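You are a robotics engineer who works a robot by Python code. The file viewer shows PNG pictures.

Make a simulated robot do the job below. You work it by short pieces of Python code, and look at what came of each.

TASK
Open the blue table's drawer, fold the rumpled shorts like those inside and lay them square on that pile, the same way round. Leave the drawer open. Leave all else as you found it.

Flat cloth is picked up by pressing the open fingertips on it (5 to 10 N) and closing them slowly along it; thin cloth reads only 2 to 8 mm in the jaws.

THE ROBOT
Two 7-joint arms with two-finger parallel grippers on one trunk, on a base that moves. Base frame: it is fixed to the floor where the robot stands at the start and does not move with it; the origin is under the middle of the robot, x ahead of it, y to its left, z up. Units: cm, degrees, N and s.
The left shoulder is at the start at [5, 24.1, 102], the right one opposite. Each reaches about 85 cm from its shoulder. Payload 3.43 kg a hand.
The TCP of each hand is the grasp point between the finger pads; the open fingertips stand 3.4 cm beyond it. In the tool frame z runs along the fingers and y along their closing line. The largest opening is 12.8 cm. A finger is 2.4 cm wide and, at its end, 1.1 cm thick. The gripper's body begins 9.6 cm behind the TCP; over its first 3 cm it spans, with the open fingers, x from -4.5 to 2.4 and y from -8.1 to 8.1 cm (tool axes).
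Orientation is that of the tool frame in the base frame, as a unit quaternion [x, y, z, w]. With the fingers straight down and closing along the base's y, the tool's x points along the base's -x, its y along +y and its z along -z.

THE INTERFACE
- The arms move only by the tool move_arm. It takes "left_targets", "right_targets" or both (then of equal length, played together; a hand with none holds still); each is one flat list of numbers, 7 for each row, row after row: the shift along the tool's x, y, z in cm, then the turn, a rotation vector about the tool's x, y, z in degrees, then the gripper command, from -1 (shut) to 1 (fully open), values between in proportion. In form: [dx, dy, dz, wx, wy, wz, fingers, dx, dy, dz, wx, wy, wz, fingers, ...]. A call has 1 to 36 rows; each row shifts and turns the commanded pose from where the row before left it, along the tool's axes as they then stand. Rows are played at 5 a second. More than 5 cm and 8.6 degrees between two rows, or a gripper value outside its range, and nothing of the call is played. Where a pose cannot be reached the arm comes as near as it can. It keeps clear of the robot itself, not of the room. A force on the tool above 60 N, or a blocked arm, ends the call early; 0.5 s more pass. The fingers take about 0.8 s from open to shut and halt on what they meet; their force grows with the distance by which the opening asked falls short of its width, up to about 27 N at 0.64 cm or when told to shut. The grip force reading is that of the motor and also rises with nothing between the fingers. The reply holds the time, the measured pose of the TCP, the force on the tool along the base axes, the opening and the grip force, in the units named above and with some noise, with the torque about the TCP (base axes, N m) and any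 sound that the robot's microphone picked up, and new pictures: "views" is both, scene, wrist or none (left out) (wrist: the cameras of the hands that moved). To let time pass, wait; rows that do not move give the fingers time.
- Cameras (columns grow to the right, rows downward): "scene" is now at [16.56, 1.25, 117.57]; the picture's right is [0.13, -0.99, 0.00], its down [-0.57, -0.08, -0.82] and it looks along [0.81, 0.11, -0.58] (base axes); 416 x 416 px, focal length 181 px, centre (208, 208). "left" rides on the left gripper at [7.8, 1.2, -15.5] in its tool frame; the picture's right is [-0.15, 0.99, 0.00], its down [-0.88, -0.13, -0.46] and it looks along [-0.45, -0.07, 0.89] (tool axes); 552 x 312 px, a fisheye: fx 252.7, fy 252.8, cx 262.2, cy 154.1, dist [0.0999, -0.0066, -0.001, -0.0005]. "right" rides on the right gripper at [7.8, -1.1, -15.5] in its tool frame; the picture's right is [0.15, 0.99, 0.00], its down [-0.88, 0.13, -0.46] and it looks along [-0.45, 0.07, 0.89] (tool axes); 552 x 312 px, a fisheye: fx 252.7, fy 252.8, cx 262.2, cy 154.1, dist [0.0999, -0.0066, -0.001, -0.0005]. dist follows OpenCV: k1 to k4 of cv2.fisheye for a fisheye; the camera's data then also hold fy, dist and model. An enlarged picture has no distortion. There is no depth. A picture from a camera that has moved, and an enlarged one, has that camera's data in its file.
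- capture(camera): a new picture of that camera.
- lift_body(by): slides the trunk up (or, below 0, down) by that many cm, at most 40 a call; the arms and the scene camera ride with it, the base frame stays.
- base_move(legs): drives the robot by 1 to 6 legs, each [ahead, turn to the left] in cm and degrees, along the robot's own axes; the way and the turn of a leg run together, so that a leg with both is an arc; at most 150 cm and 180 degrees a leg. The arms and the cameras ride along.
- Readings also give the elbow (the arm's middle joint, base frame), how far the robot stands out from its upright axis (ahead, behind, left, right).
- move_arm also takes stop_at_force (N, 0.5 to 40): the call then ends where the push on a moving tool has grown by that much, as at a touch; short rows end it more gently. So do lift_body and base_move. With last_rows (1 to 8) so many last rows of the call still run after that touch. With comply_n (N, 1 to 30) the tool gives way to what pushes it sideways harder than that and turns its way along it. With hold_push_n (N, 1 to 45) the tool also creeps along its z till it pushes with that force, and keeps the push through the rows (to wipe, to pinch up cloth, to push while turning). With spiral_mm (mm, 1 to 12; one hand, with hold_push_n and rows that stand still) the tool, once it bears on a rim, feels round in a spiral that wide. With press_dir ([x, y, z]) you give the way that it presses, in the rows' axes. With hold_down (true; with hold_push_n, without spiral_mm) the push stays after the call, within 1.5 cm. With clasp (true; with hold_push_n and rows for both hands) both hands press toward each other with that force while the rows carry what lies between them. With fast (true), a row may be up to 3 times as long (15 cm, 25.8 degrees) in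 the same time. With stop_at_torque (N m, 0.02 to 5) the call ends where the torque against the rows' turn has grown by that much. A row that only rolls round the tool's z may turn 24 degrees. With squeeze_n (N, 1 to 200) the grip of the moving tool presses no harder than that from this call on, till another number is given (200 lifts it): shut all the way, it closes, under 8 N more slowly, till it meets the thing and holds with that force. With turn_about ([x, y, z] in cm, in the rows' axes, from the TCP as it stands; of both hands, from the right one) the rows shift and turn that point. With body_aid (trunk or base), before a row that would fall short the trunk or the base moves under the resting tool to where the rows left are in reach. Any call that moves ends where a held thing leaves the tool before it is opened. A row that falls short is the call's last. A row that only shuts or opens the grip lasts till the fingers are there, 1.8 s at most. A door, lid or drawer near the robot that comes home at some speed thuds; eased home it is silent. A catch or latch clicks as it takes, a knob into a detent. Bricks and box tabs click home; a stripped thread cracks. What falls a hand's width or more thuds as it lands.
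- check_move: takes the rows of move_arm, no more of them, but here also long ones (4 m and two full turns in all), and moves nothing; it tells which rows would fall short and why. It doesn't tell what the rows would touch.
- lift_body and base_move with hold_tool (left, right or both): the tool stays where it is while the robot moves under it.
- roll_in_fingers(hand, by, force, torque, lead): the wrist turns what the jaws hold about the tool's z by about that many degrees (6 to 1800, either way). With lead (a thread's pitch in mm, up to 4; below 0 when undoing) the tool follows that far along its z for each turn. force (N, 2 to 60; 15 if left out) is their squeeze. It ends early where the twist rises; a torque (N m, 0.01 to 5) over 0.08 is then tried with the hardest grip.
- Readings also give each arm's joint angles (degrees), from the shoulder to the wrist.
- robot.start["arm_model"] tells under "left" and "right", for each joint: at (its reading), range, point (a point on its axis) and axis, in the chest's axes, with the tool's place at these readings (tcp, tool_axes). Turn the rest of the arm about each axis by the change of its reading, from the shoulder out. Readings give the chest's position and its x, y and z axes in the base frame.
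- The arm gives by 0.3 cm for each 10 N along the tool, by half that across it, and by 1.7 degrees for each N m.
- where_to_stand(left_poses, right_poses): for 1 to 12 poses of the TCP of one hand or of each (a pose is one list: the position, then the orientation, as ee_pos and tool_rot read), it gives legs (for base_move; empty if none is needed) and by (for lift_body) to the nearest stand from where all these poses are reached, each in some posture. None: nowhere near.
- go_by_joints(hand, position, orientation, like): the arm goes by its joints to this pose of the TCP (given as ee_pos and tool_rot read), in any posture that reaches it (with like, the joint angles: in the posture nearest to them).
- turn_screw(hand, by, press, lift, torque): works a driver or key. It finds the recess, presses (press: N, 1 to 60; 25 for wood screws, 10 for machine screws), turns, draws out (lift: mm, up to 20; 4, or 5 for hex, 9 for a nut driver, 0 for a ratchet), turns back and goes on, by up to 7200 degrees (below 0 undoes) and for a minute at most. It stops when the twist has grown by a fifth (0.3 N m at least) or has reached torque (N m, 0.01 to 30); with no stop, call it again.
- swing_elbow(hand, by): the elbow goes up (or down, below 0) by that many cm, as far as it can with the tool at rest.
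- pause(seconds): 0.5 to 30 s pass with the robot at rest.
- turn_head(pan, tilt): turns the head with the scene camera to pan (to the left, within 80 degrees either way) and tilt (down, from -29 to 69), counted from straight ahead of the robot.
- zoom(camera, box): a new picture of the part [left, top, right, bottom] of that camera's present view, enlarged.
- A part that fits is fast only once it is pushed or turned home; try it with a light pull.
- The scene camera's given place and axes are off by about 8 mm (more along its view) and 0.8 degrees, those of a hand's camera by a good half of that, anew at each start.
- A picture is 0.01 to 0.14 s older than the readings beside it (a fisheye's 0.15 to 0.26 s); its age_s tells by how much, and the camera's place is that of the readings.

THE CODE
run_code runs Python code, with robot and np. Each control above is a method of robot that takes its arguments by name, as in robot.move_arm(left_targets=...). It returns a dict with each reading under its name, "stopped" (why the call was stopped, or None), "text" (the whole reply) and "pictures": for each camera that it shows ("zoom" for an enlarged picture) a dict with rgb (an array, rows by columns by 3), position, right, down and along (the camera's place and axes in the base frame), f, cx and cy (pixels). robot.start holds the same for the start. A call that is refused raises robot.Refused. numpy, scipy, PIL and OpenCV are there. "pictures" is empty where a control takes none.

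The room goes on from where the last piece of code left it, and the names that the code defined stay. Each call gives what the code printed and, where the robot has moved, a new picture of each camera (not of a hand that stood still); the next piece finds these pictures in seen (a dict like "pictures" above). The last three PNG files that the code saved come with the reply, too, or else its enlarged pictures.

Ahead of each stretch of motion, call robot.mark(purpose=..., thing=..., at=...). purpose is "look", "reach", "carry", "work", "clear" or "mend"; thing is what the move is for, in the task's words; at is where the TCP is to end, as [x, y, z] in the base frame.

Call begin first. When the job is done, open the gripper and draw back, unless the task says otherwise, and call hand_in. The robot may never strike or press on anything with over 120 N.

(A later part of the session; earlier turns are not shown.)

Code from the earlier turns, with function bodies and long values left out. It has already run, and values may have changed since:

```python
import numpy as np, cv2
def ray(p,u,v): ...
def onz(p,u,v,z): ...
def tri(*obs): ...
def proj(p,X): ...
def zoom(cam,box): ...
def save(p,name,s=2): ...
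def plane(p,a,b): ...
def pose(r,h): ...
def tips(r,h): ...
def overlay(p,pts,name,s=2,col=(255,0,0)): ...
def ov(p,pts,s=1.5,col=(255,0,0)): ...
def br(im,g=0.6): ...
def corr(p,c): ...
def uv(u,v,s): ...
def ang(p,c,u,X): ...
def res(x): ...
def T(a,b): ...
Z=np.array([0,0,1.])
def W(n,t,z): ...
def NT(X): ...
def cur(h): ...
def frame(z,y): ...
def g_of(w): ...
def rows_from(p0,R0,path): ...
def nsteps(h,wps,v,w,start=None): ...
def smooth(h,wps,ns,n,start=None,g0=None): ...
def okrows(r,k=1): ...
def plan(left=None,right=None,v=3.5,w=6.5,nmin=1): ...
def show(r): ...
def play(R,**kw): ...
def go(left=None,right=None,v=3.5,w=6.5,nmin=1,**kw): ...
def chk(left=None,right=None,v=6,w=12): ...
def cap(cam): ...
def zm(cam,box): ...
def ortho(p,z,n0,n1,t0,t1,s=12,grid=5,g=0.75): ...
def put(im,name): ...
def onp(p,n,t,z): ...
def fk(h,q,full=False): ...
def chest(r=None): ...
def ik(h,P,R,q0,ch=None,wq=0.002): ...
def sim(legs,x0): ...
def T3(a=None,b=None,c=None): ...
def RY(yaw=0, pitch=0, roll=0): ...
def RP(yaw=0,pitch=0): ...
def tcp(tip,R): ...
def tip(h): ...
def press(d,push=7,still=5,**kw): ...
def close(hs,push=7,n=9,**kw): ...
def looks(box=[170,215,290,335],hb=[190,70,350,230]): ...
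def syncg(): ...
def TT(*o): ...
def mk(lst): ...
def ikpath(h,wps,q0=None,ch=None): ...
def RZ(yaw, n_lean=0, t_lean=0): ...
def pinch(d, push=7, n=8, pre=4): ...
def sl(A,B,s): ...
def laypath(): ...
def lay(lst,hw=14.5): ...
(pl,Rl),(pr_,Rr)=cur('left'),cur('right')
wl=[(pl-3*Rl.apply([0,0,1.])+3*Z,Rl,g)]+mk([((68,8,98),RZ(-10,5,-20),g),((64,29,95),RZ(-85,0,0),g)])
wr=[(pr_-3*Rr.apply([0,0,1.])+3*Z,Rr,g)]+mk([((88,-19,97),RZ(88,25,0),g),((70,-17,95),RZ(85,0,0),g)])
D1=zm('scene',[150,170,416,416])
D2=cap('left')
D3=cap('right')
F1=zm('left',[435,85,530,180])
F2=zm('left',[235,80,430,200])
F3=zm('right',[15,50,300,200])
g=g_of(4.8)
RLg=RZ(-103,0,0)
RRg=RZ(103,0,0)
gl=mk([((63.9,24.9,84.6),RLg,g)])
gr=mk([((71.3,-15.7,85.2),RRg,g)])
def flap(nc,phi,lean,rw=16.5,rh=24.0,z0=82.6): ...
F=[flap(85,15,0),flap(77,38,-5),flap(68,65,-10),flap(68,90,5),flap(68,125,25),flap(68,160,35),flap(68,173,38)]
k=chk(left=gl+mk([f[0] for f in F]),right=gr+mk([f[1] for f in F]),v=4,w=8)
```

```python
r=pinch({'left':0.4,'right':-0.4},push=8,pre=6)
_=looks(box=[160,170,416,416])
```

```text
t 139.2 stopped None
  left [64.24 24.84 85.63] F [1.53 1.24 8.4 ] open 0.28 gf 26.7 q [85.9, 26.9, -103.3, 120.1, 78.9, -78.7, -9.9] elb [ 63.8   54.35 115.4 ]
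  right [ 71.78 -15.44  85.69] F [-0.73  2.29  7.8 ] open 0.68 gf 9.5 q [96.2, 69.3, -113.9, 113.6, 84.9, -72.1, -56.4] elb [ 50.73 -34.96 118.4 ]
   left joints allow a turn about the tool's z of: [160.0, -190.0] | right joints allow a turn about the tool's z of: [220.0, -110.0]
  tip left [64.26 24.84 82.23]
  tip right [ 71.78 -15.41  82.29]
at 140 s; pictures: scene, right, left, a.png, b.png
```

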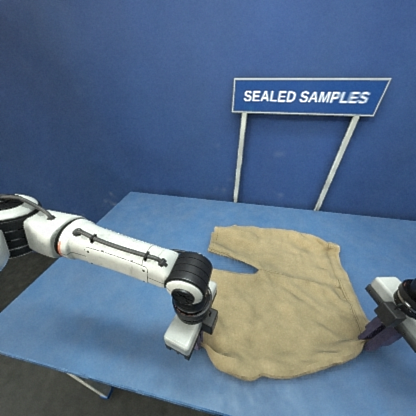

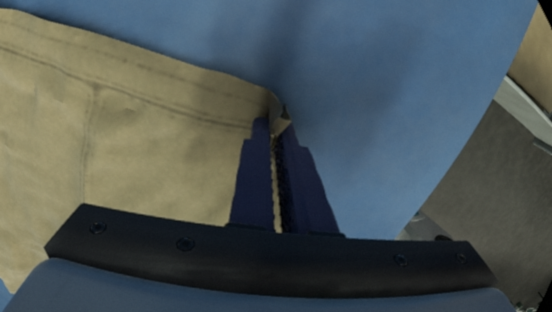

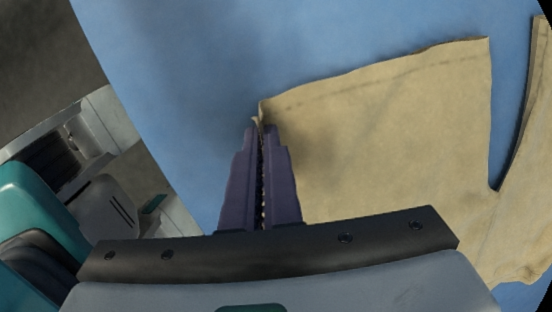

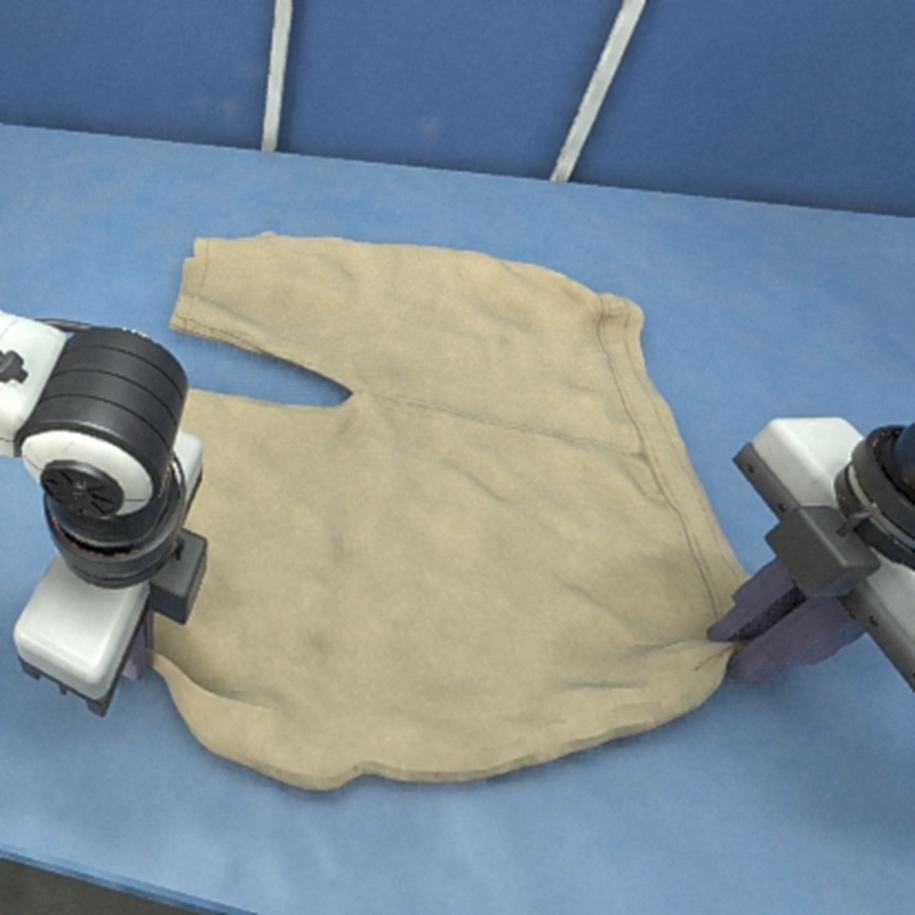

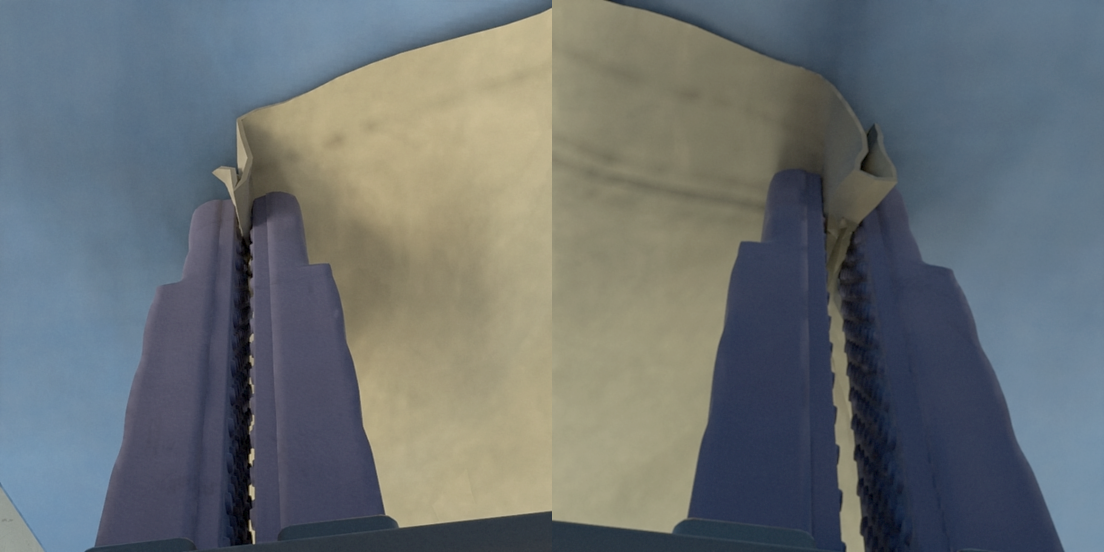

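```python
def flap(nc,phi,lean,rw=14.2,rh=24.5,z0=82.6):
    a=np.radians(phi)
    return ((nc-rh*np.cos(a),24.5,z0+rh*np.sin(a)),RZ(-103+13*min(phi,90)/90,lean,0),-1),((nc-rw*np.cos(a),-15.2,z0+rw*np.sin(a)),RZ(103-13*min(phi,90)/90,lean,0),-1)
F=[flap(85,13,0),flap(77,36,-5),flap(68,64,-10)]
wl,wr=mk([f[0] for f in F]),mk([f[1] for f in F])
k=chk(left=wl,right=wr,v=2,w=5)
if 'every row' in k['text']:
    robot.mark(purpose='work',thing='shorts',at=list(wl[-1][0]))
    r=go(left=wl,right=wr,v=2)
    D1=zm('scene',[150,170,416,416]);save(br(D1['rgb'],.75),'a.png',2.5)
    put(ortho(D1,83,54,114,-26,44,14),'b.png')
    F1=zm('left',[330,20,552,242]);save(br(F1['rgb'],.75),'c.png',2)
```

```text
13 every row is in reach
t 142.3 stopped None
  left [ 58.04  24.36 107.82] F [ 1.82 -1.5   0.5 ] open 0.28 gf 27.7 q [105.0, 26.0, -78.3, 119.8, 121.3, -97.9, 2.8] elb [ 63.08  53.82 125.8 ]
  right [ 62.31 -15.23  98.32] F [-0.08  1.16 -1.4 ] open 0.5 gf 26.6 q [108.8, 78.8, -102.9, 127.4, 104.0, -98.9, -43.2] elb [ 45.75 -36.78 120.1 ]
   left joints allow a turn about the tool's z of: [180.0, -210.0] | right joints allow a turn about the tool's z of: [210.0, -130.0]
at 143 s; pictures: scene, right, left, a.png, b.png, c.png
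```

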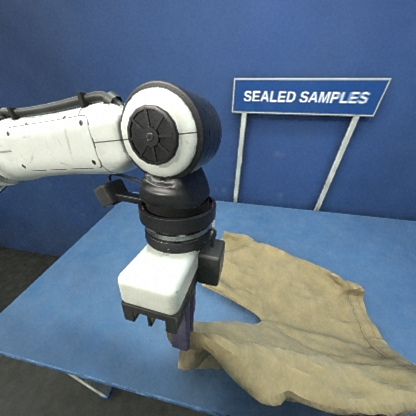

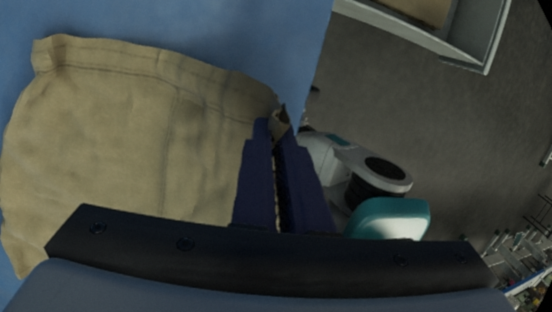

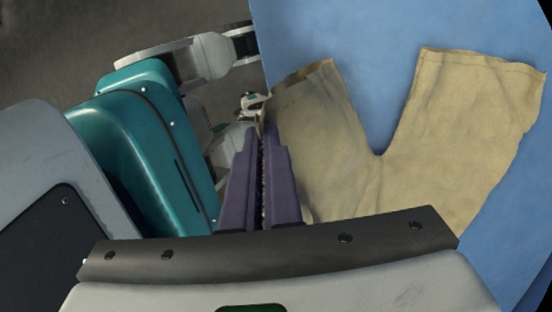

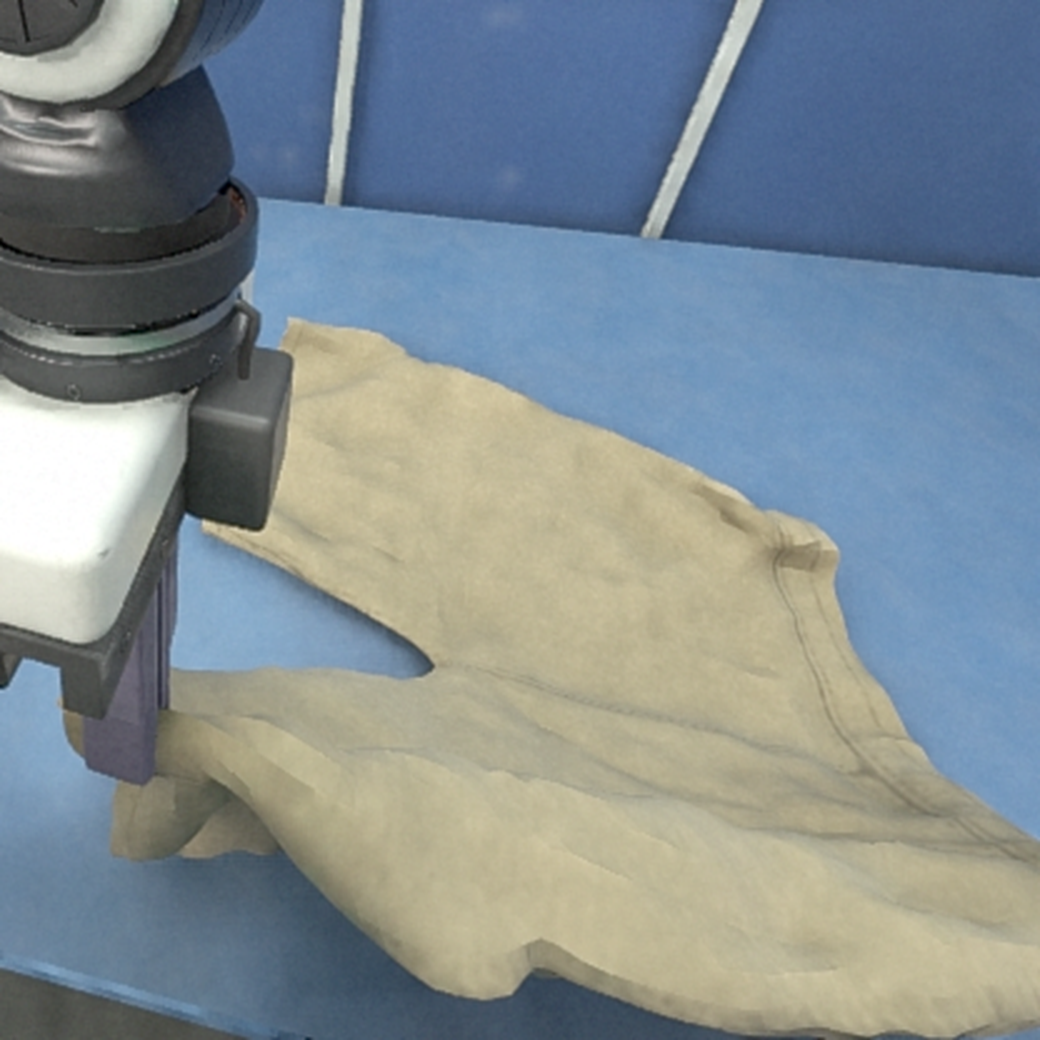

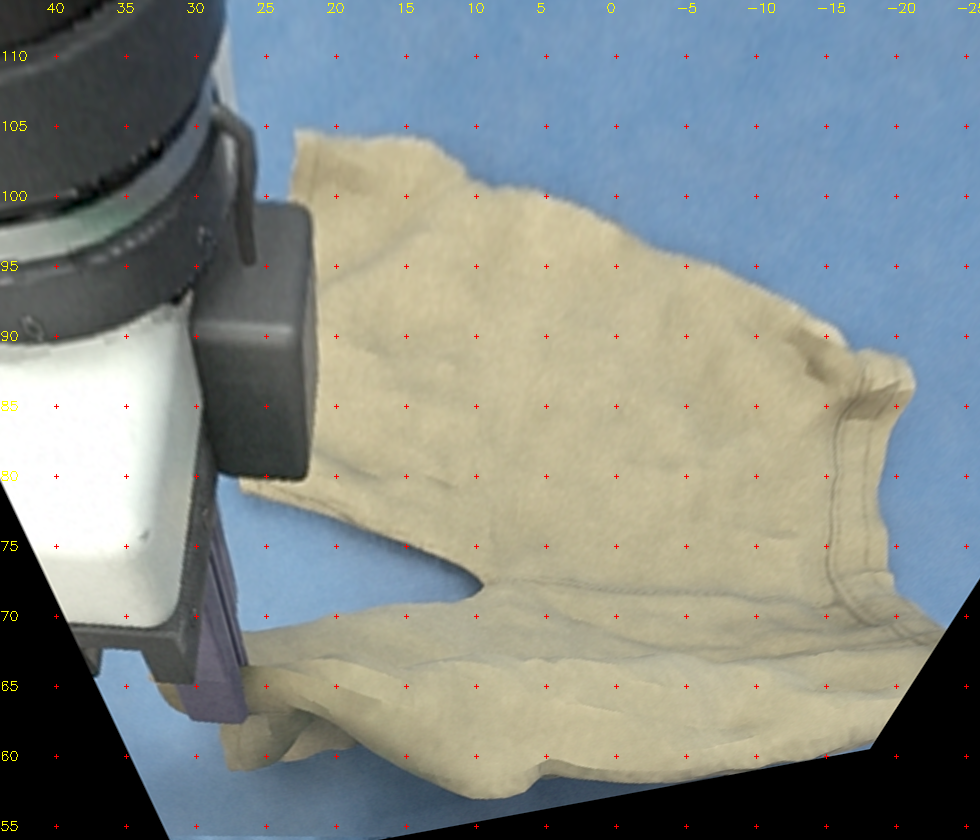

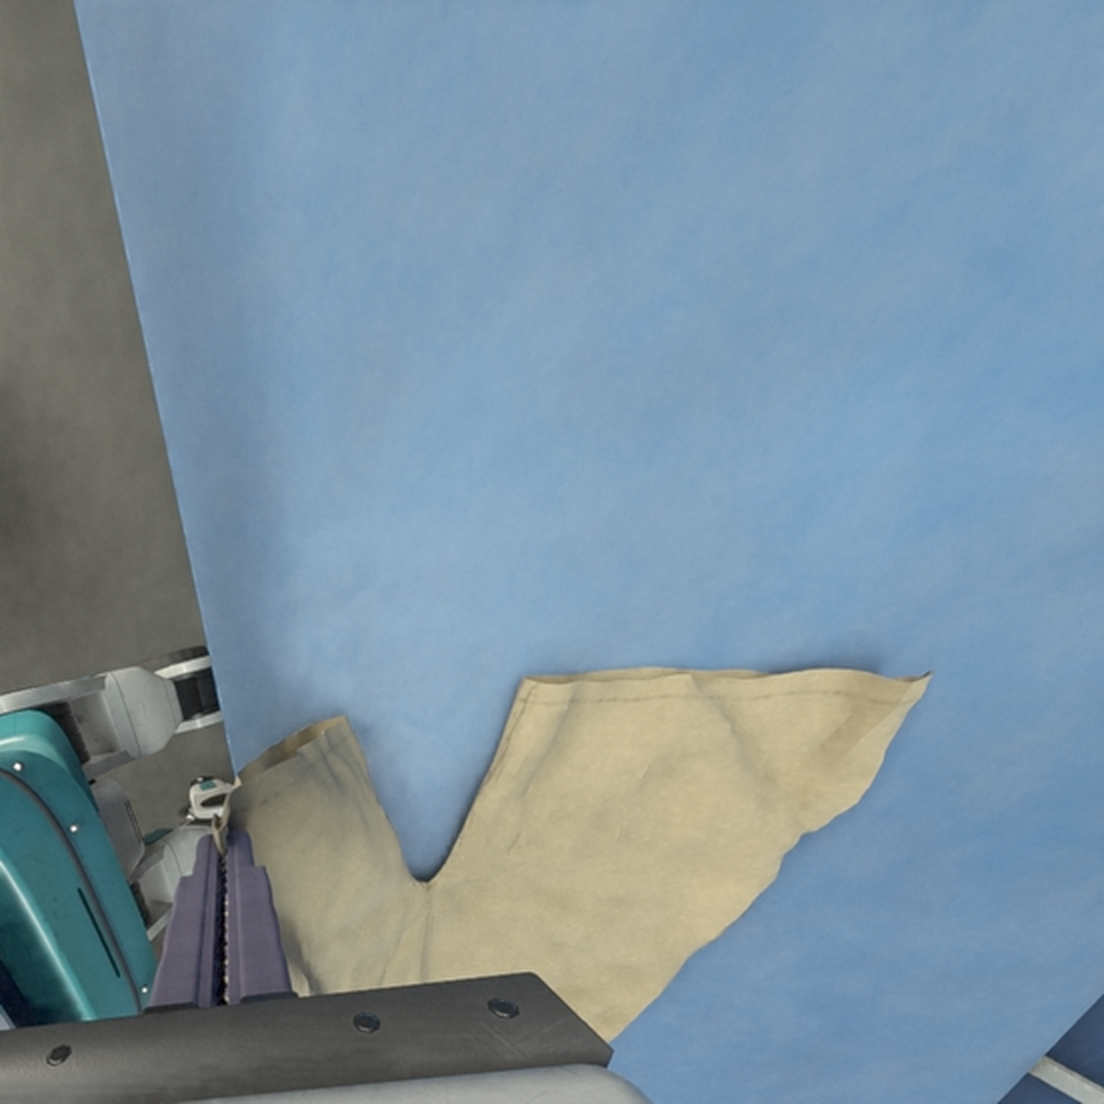

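```python
def flap(phi,lean,th,tw,rw=14.6,rh=25.5,nc=71.8,z0=82.8):
    a=np.radians(phi)
    return ((nc-rh*np.cos(a),th,z0+rh*np.sin(a)),RZ(-92,lean,0),-1),((nc-rw*np.cos(a),tw,z0+rw*np.sin(a)),RZ(92,lean*.8,0),-1)
F=[flap(88,6,24,-15.5),flap(120,22,23.3,-15.9),flap(152,33,22.5,-16.3)]
wl,wr=mk([f[0] for f in F]),mk([f[1] for f in F])
k=chk(left=wl,right=wr,v=2,w=5)
if 'every row' in k['text']:
    robot.mark(purpose='work',thing='shorts',at=list(W(97,22,88)))
    r=go(left=wl,right=wr,v=2.2)
    D1=zm('scene',[150,170,416,416]);save(br(D1['rgb'],.75),'a.png',2.5)
    put(ortho(D1,83,54,114,-26,44,14),'b.png')
    F1=zm('left',[0,0,330,200]);F2=zm('right',[220,0,552,200]);put(np.hstack([br(F1['rgb'],.75),br(F2['rgb'],.65)]),'c.png')
```

```text
22 every row is in reach
t 147.3 stopped None
  left [92.46 22.48 97.49] F [-0.1  -0.85  1.  ] open 0.28 gf 27.2 q [94.9, 16.6, -97.8, 85.1, 63.7, -72.1, -19.0] elb [ 65.71  49.09 120.2 ]
  right [ 83.15 -16.36  92.66] F [-0.56  1.53  1.  ] open 0.5 gf 27.0 q [100.2, 70.7, -109.7, 113.3, 68.4, -61.3, -41.1] elb [ 50.01 -35.26 119.3 ]
   left joints allow a turn about the tool's z of: [160.0, -240.0] | right joints allow a turn about the tool's z of: [210.0, -130.0]
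at 148 s; pictures: scene, right, left, a.png, b.png, c.png
```

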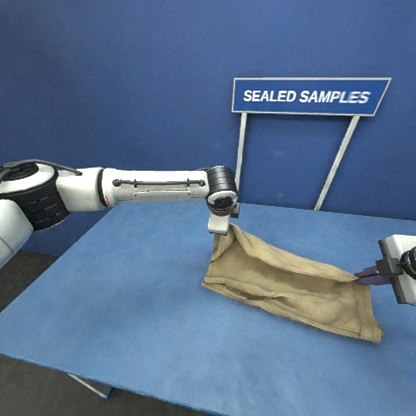

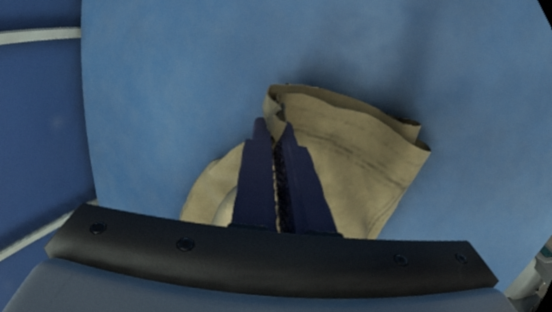

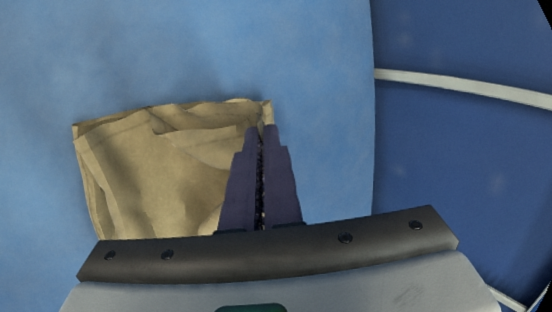

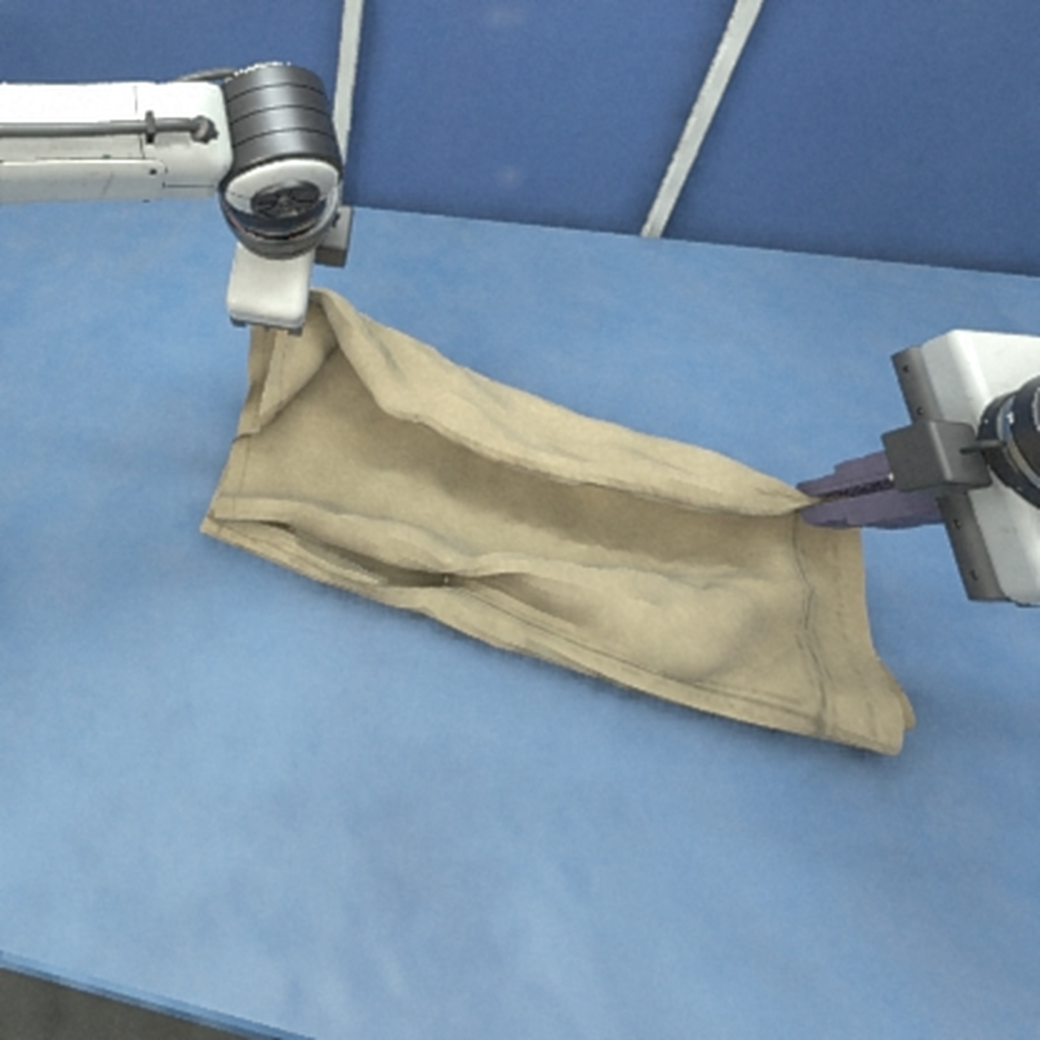

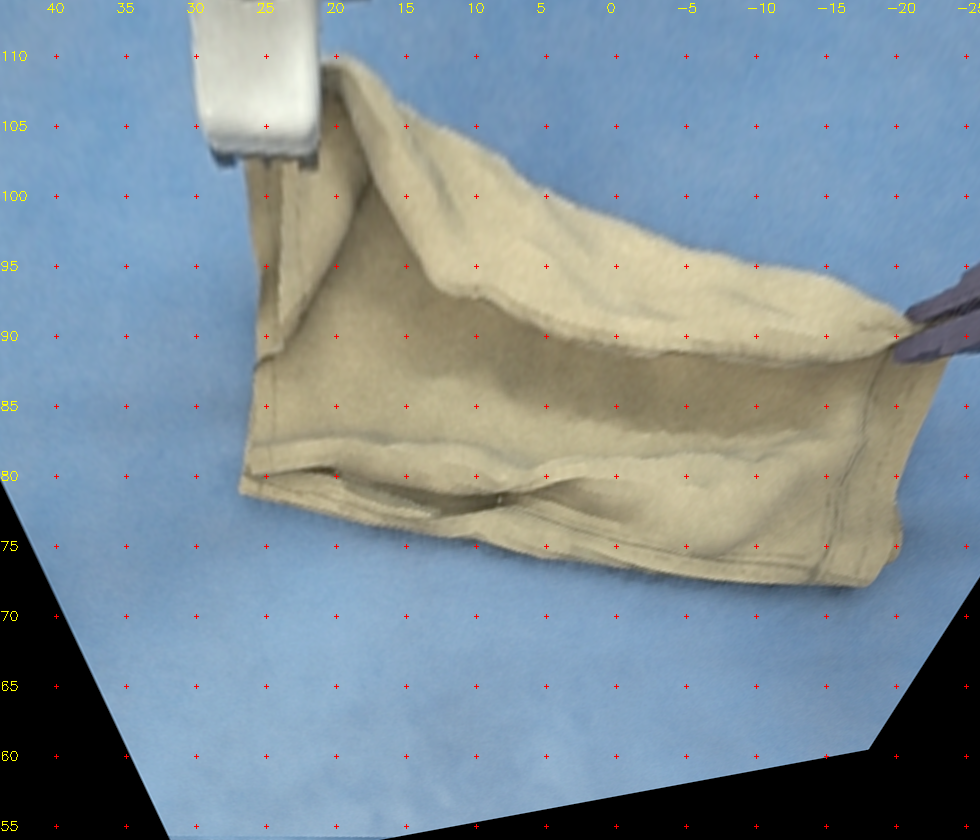

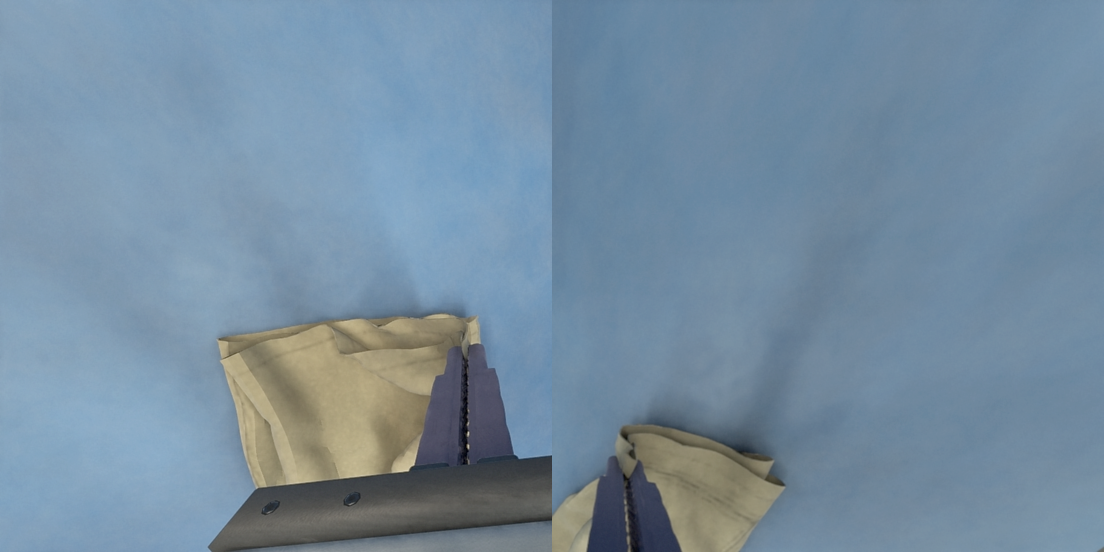

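```python
G1=zm('scene',[195,205,305,315]);G2=zm('scene',[285,240,395,350]);save(br(G1['rgb'],.75),'a.png',2.4);save(br(G2['rgb'],.75),'b.png',2.4)
F1=zm('left',[65,80,300,250]);F2=zm('right',[170,60,440,250]);put(np.hstack([br(F1['rgb'],.7),br(F2['rgb'],.6)]),'c.png')
print(NT(tip('left')),NT(tip('right')))
```

```text
[94.31 22.47 94.64] [ 84.66 -16.36  89.62]
at 148 s; pictures: a.png, b.png, c.png
```

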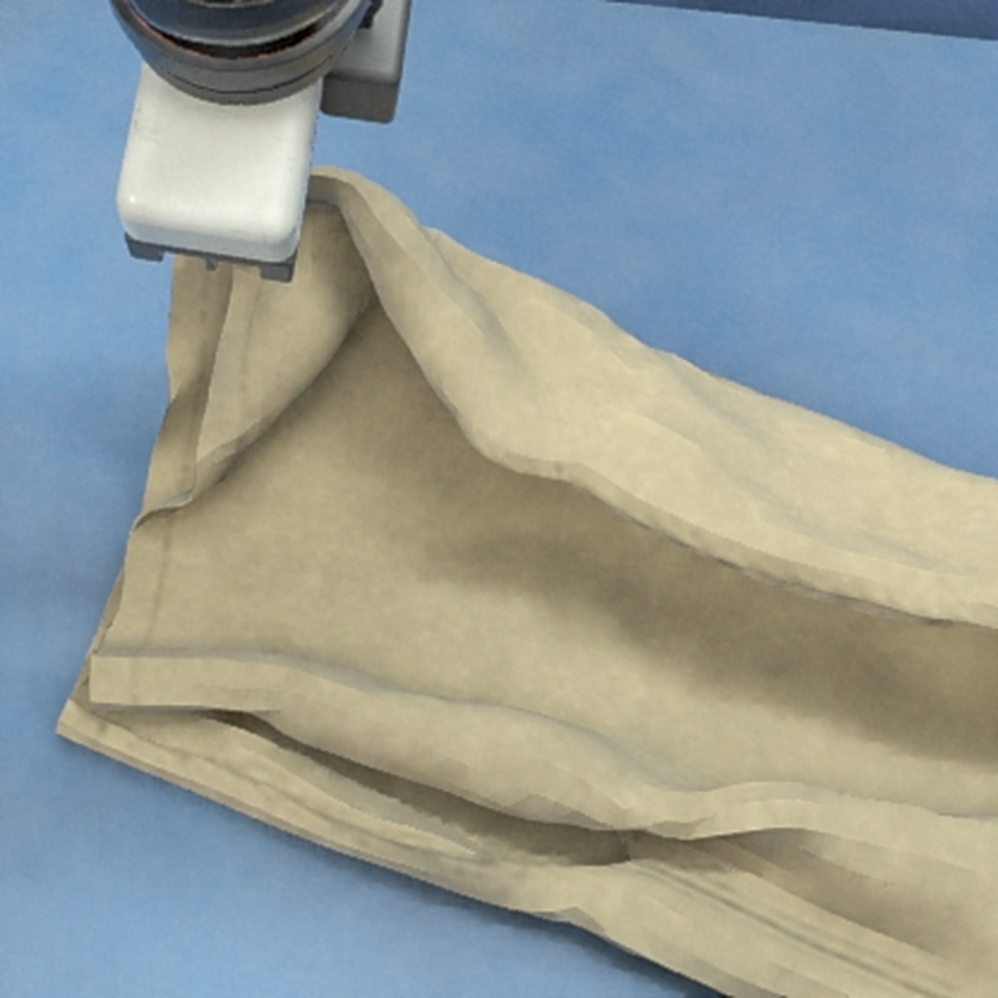

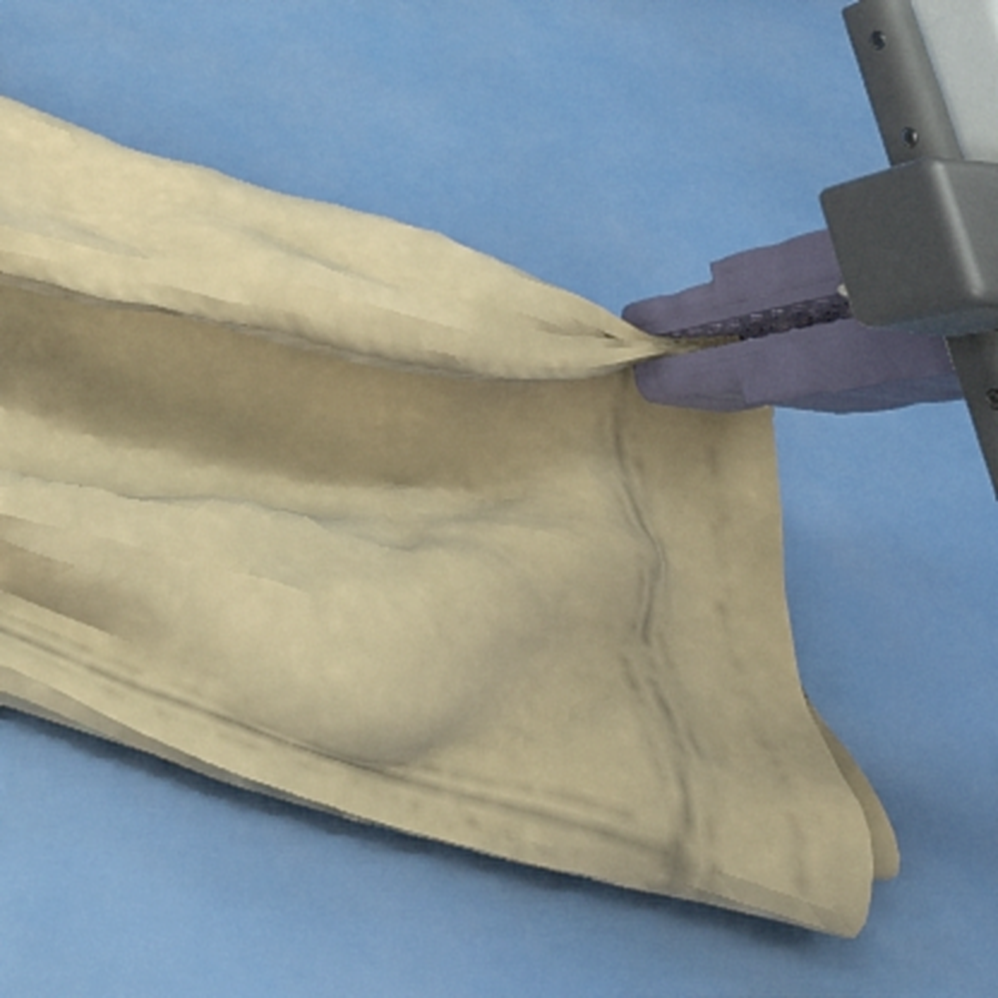

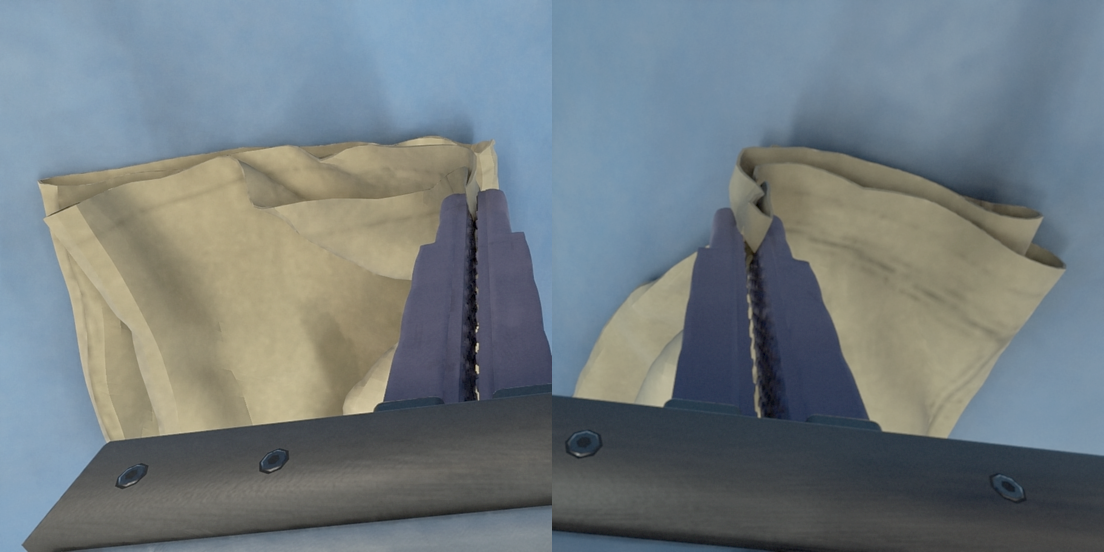

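```python
wl=mk([((97.8,22.2,90),RZ(-84,24,0),-1),((99.6,22,84.8),RZ(-80,17,0),-1)])
wr=mk([((85.8,-16.4,87.5),RZ(76,2,0),-1),((86.4,-16.4,85.3),RZ(66,-20,0),-1)])
k=chk(left=wl,right=wr,v=2,w=5)
if 'every row' in k['text']:
    r=go(left=wl,right=wr,v=2.2,w=7)
    D1=zm('scene',[180,190,416,400]);save(br(D1['rgb'],.75),'a.png',2.5)
    put(ortho(D1,84,64,114,-26,36,16),'b.png')
```

```text
12 every row is in reach
t 149.7 stopped None
  left [98.54 22.03 88.08] F [ 3.13 -0.48  1.9 ] open 0.28 gf 27.5 q [83.1, -3.2, -92.0, 35.0, 76.6, -69.7, -40.7] elb [ 66.48  38.35 114.1 ]
  right [ 87.59 -16.39  88.53] F [0.28 0.76 0.  ] open 0.5 gf 26.5 q [87.6, 26.4, -106.1, 33.3, 105.7, -98.5, -58.5] elb [ 66.08 -18.22 116.1 ]
   left joints allow a turn about the tool's z of: [130.0, -210.0] | right joints allow a turn about the tool's z of: [230.0, -110.0]
at 150 s; pictures: scene, right, left, a.png, b.png
```

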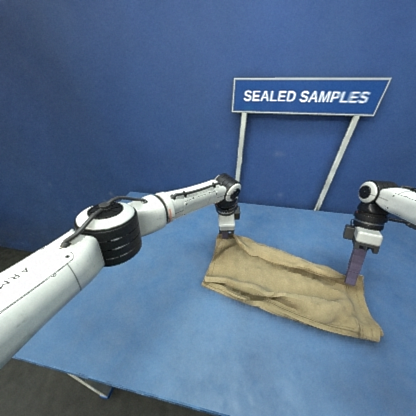

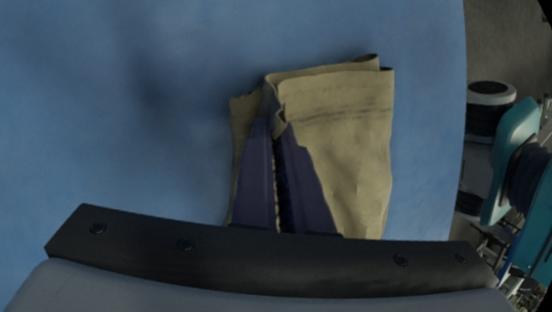

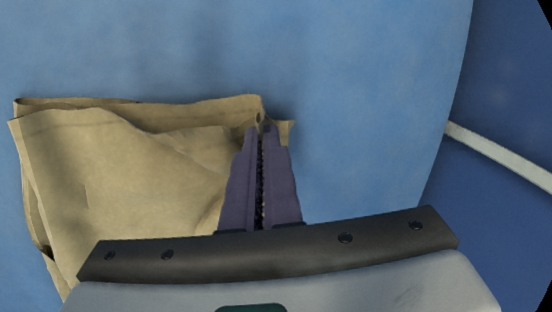

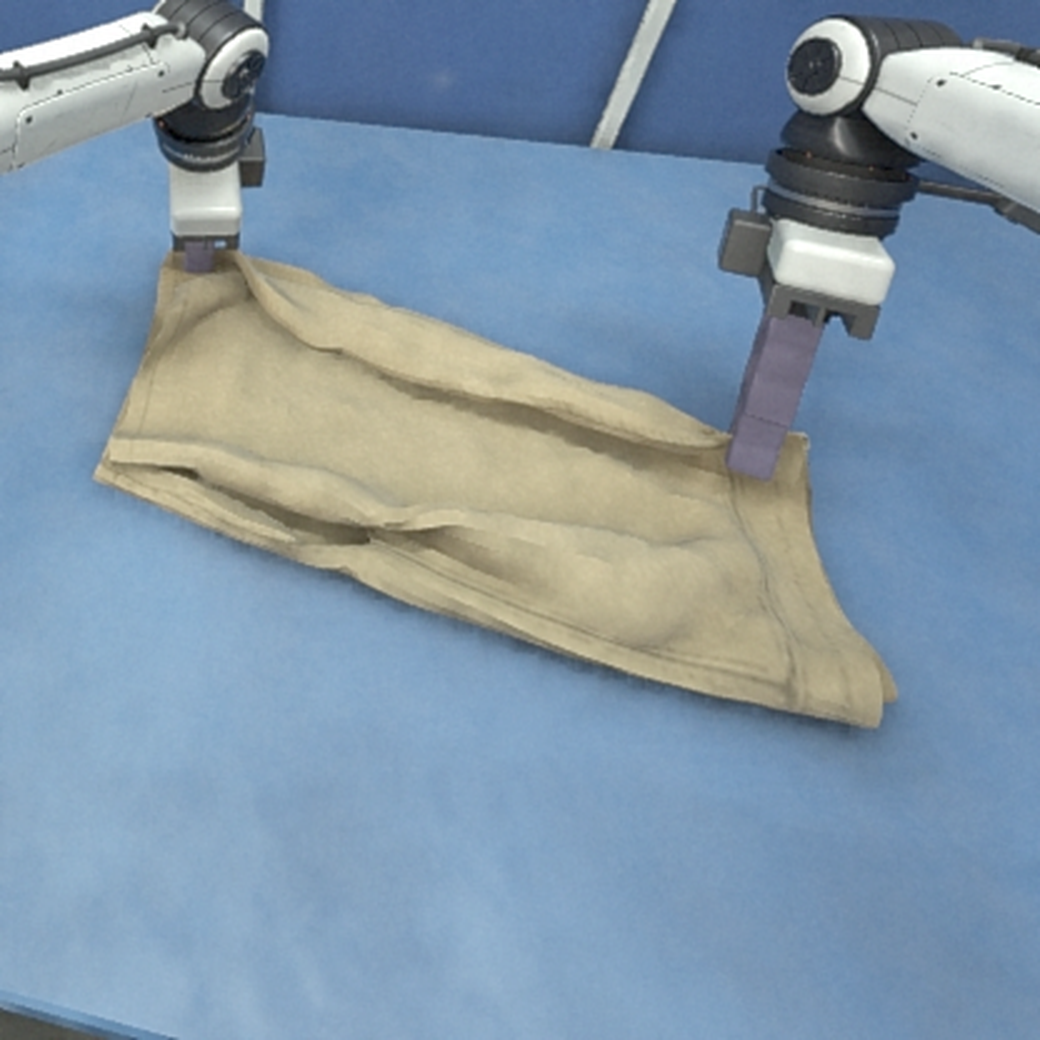

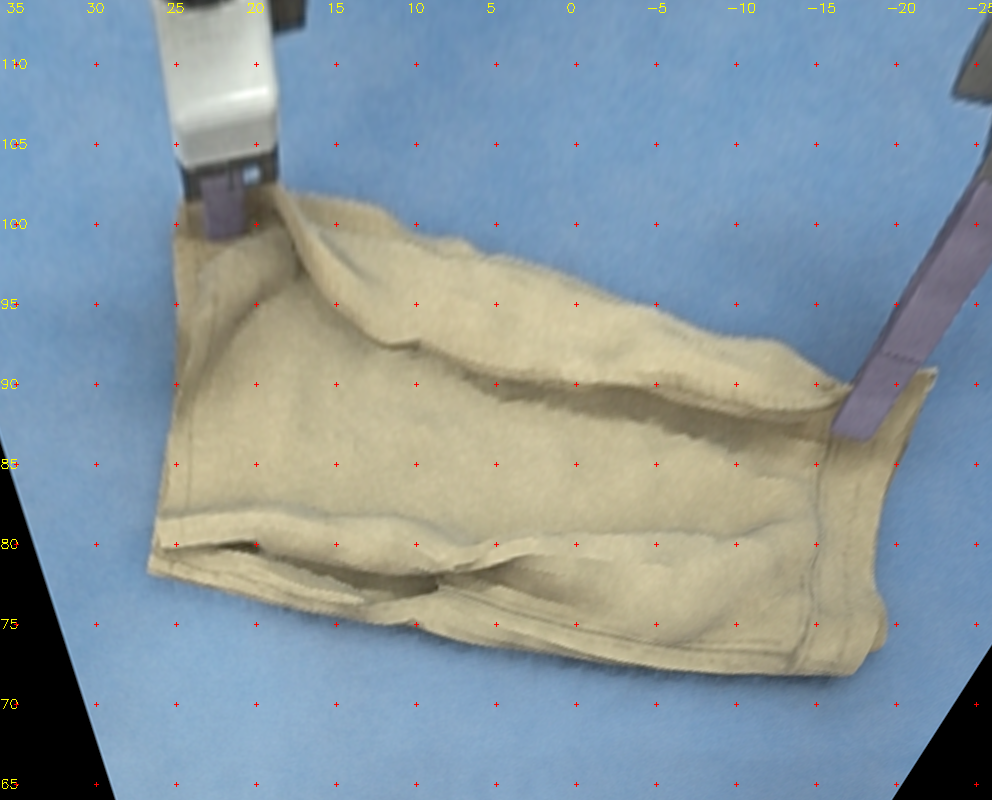

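```python
robot.mark(purpose='clear',thing='shorts',at=list(W(94,20,96)))
g=g_of(4.2)
r=play({h+'_targets':[0,0,0,0,0,0,g] for h in('left','right')})
(pl,Rl),(pr_,Rr)=cur('left'),cur('right')
wl=[(pl+W(-1,0,4),Rl,g)]+mk([((94,19,94),RZ(-82,15,0),g)])
wr=[(pr_+W(0,0,4),sl(Rr,RZ(75,0,0),.4),g)]+mk([((86,-14,94),RZ(75,0,0),g)])
r=go(left=wl,right=wr,v=2.5)
D1=zm('scene',[180,190,416,400]);save(br(D1['rgb'],.75),'a.png',2.5)
put(ortho(D1,84,64,114,-26,36,16),'b.png')
F1=zm('left',[20,40,380,260]);F2=zm('right',[130,30,450,260]);put(np.hstack([br(F1['rgb'],.7),br(F2['rgb'],.6)]),'c.png')
```

```text
t 150.7 stopped None
  left [98.55 22.06 88.11] F [2.82 0.46 1.9 ] open 4.17 gf 0.0 q [83.2, -3.9, -91.9, 33.7, 76.8, -70.1, -41.5] elb [ 66.43  38.04 114.1 ]
  right [ 87.61 -16.45  88.52] F [ 1.    1.51 -0.1 ] open 4.2 gf 0.2 q [87.4, 26.5, -105.9, 32.8, 105.9, -98.6, -59.0] elb [ 66.08 -18.22 116.  ]
   left joints allow a turn about the tool's z of: [130.0, -210.0] | right joints allow a turn about the tool's z of: [230.0, -110.0]
t 152.4 stopped None
  left [93.12 19.03 97.27] F [ 1.73 -1.67  1.3 ] open 4.17 gf 0.1 q [92.6, 2.5, -90.2, 56.1, 80.2, -81.9, -29.2] elb [ 66.83  41.43 119.2 ]
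  right [ 85.98 -13.94  97.38] F [0.99 0.17 0.1 ] open 4.2 gf 0.0 q [103.3, 48.1, -105.1, 79.9, 99.6, -86.6, -42.8] elb [ 59.53 -28.12 122.5 ]
   left joints allow a turn about the tool's z of: [140.0, -200.0] | right joints allow a turn about the tool's z of: [220.0, -130.0]
at 153 s; pictures: scene, right, left, a.png, b.png, c.png
```

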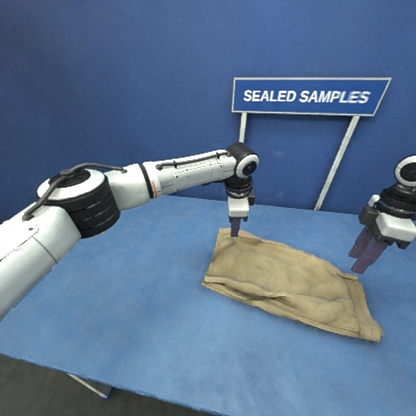

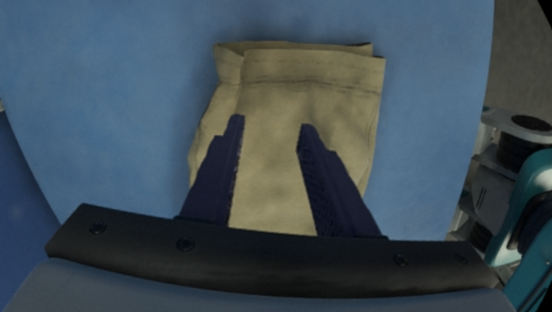

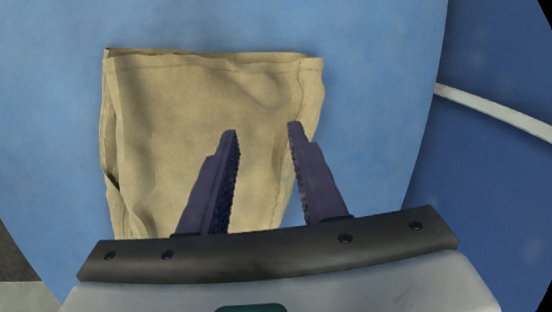

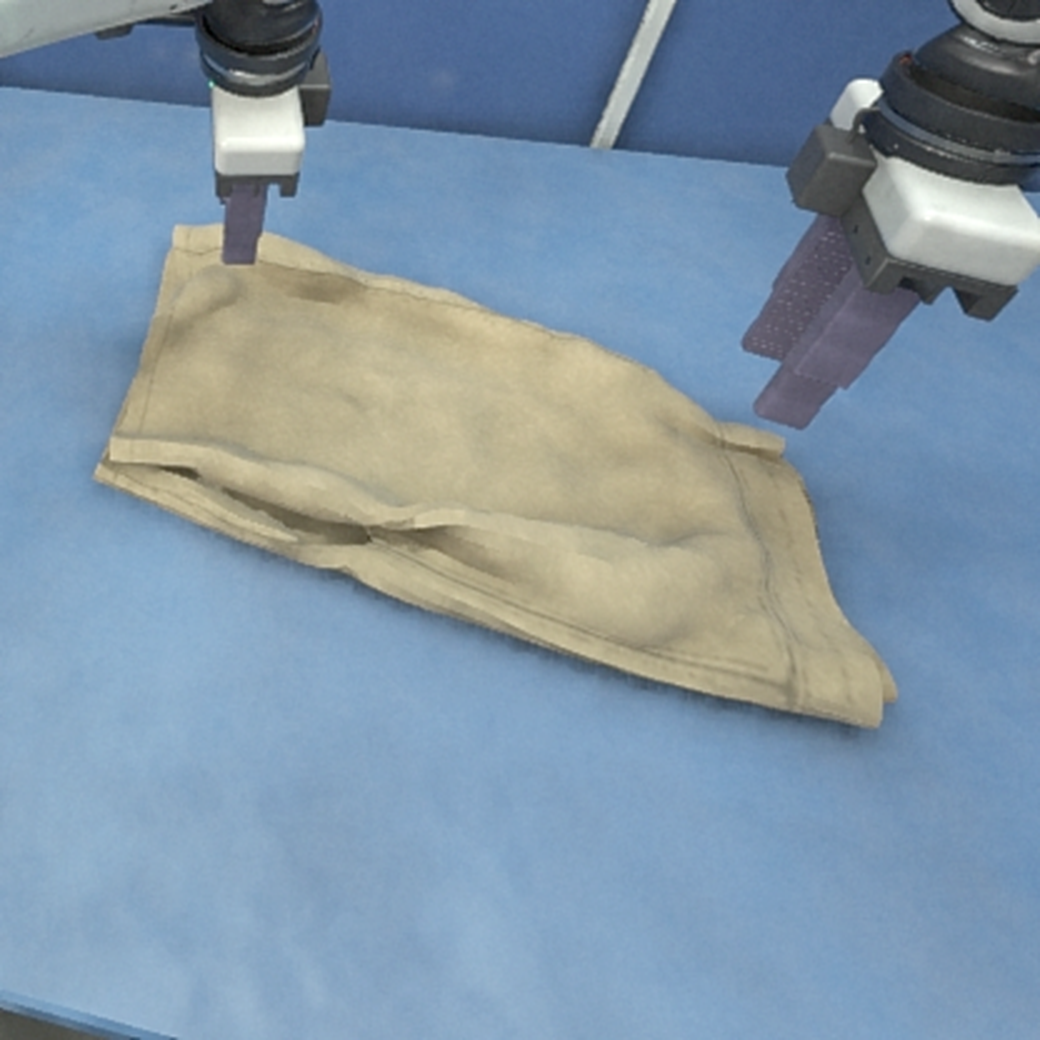

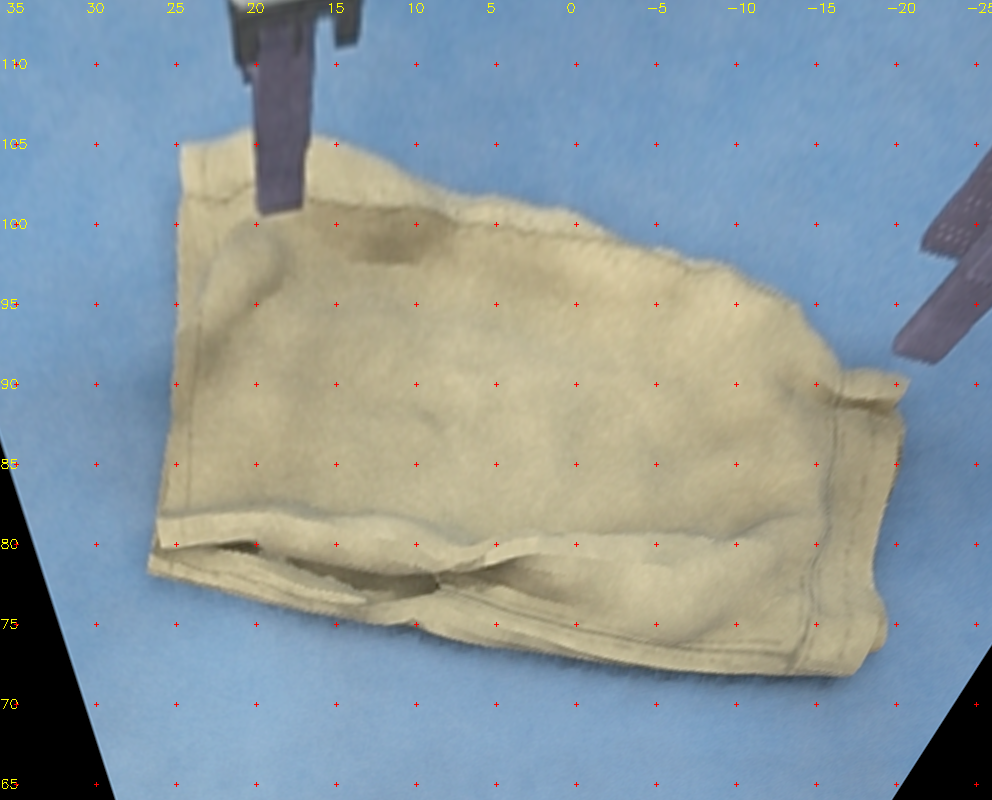

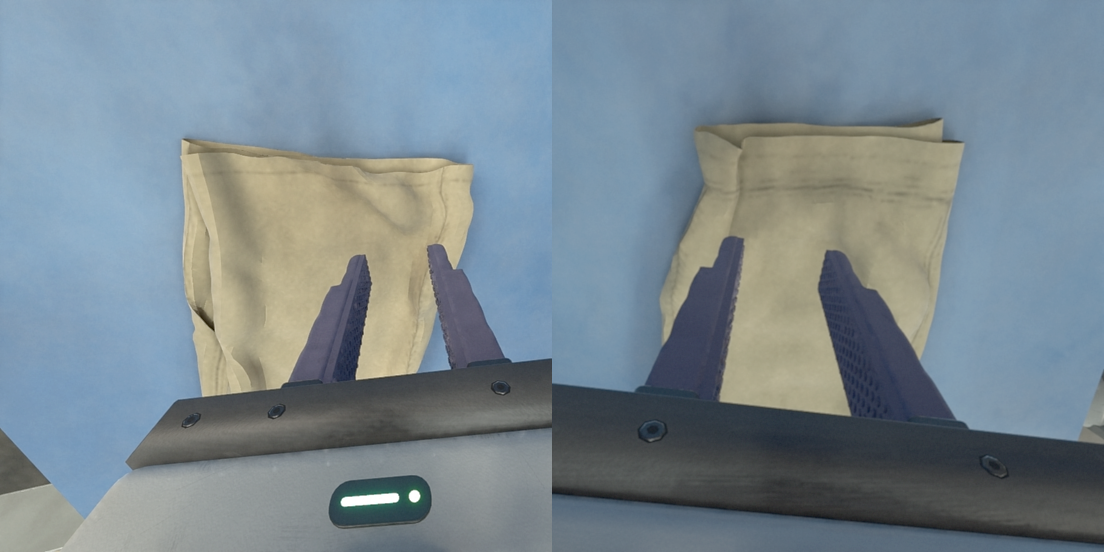

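```python
J1=zm('left',[85,25,345,200]);J2=zm('right',[190,20,410,150])
save(br(J1['rgb'],.7),'a.png',2);save(br(J2['rgb'],.6),'b.png',2)
put(np.hstack([ortho(J1,83.5,72,110,10,30,22,grid=2),ortho(J2,83.5,64,102,-26,-6,22,grid=2,g=.6)]),'c.png')
```

```text
at 153 s; pictures: a.png, b.png, c.png
```

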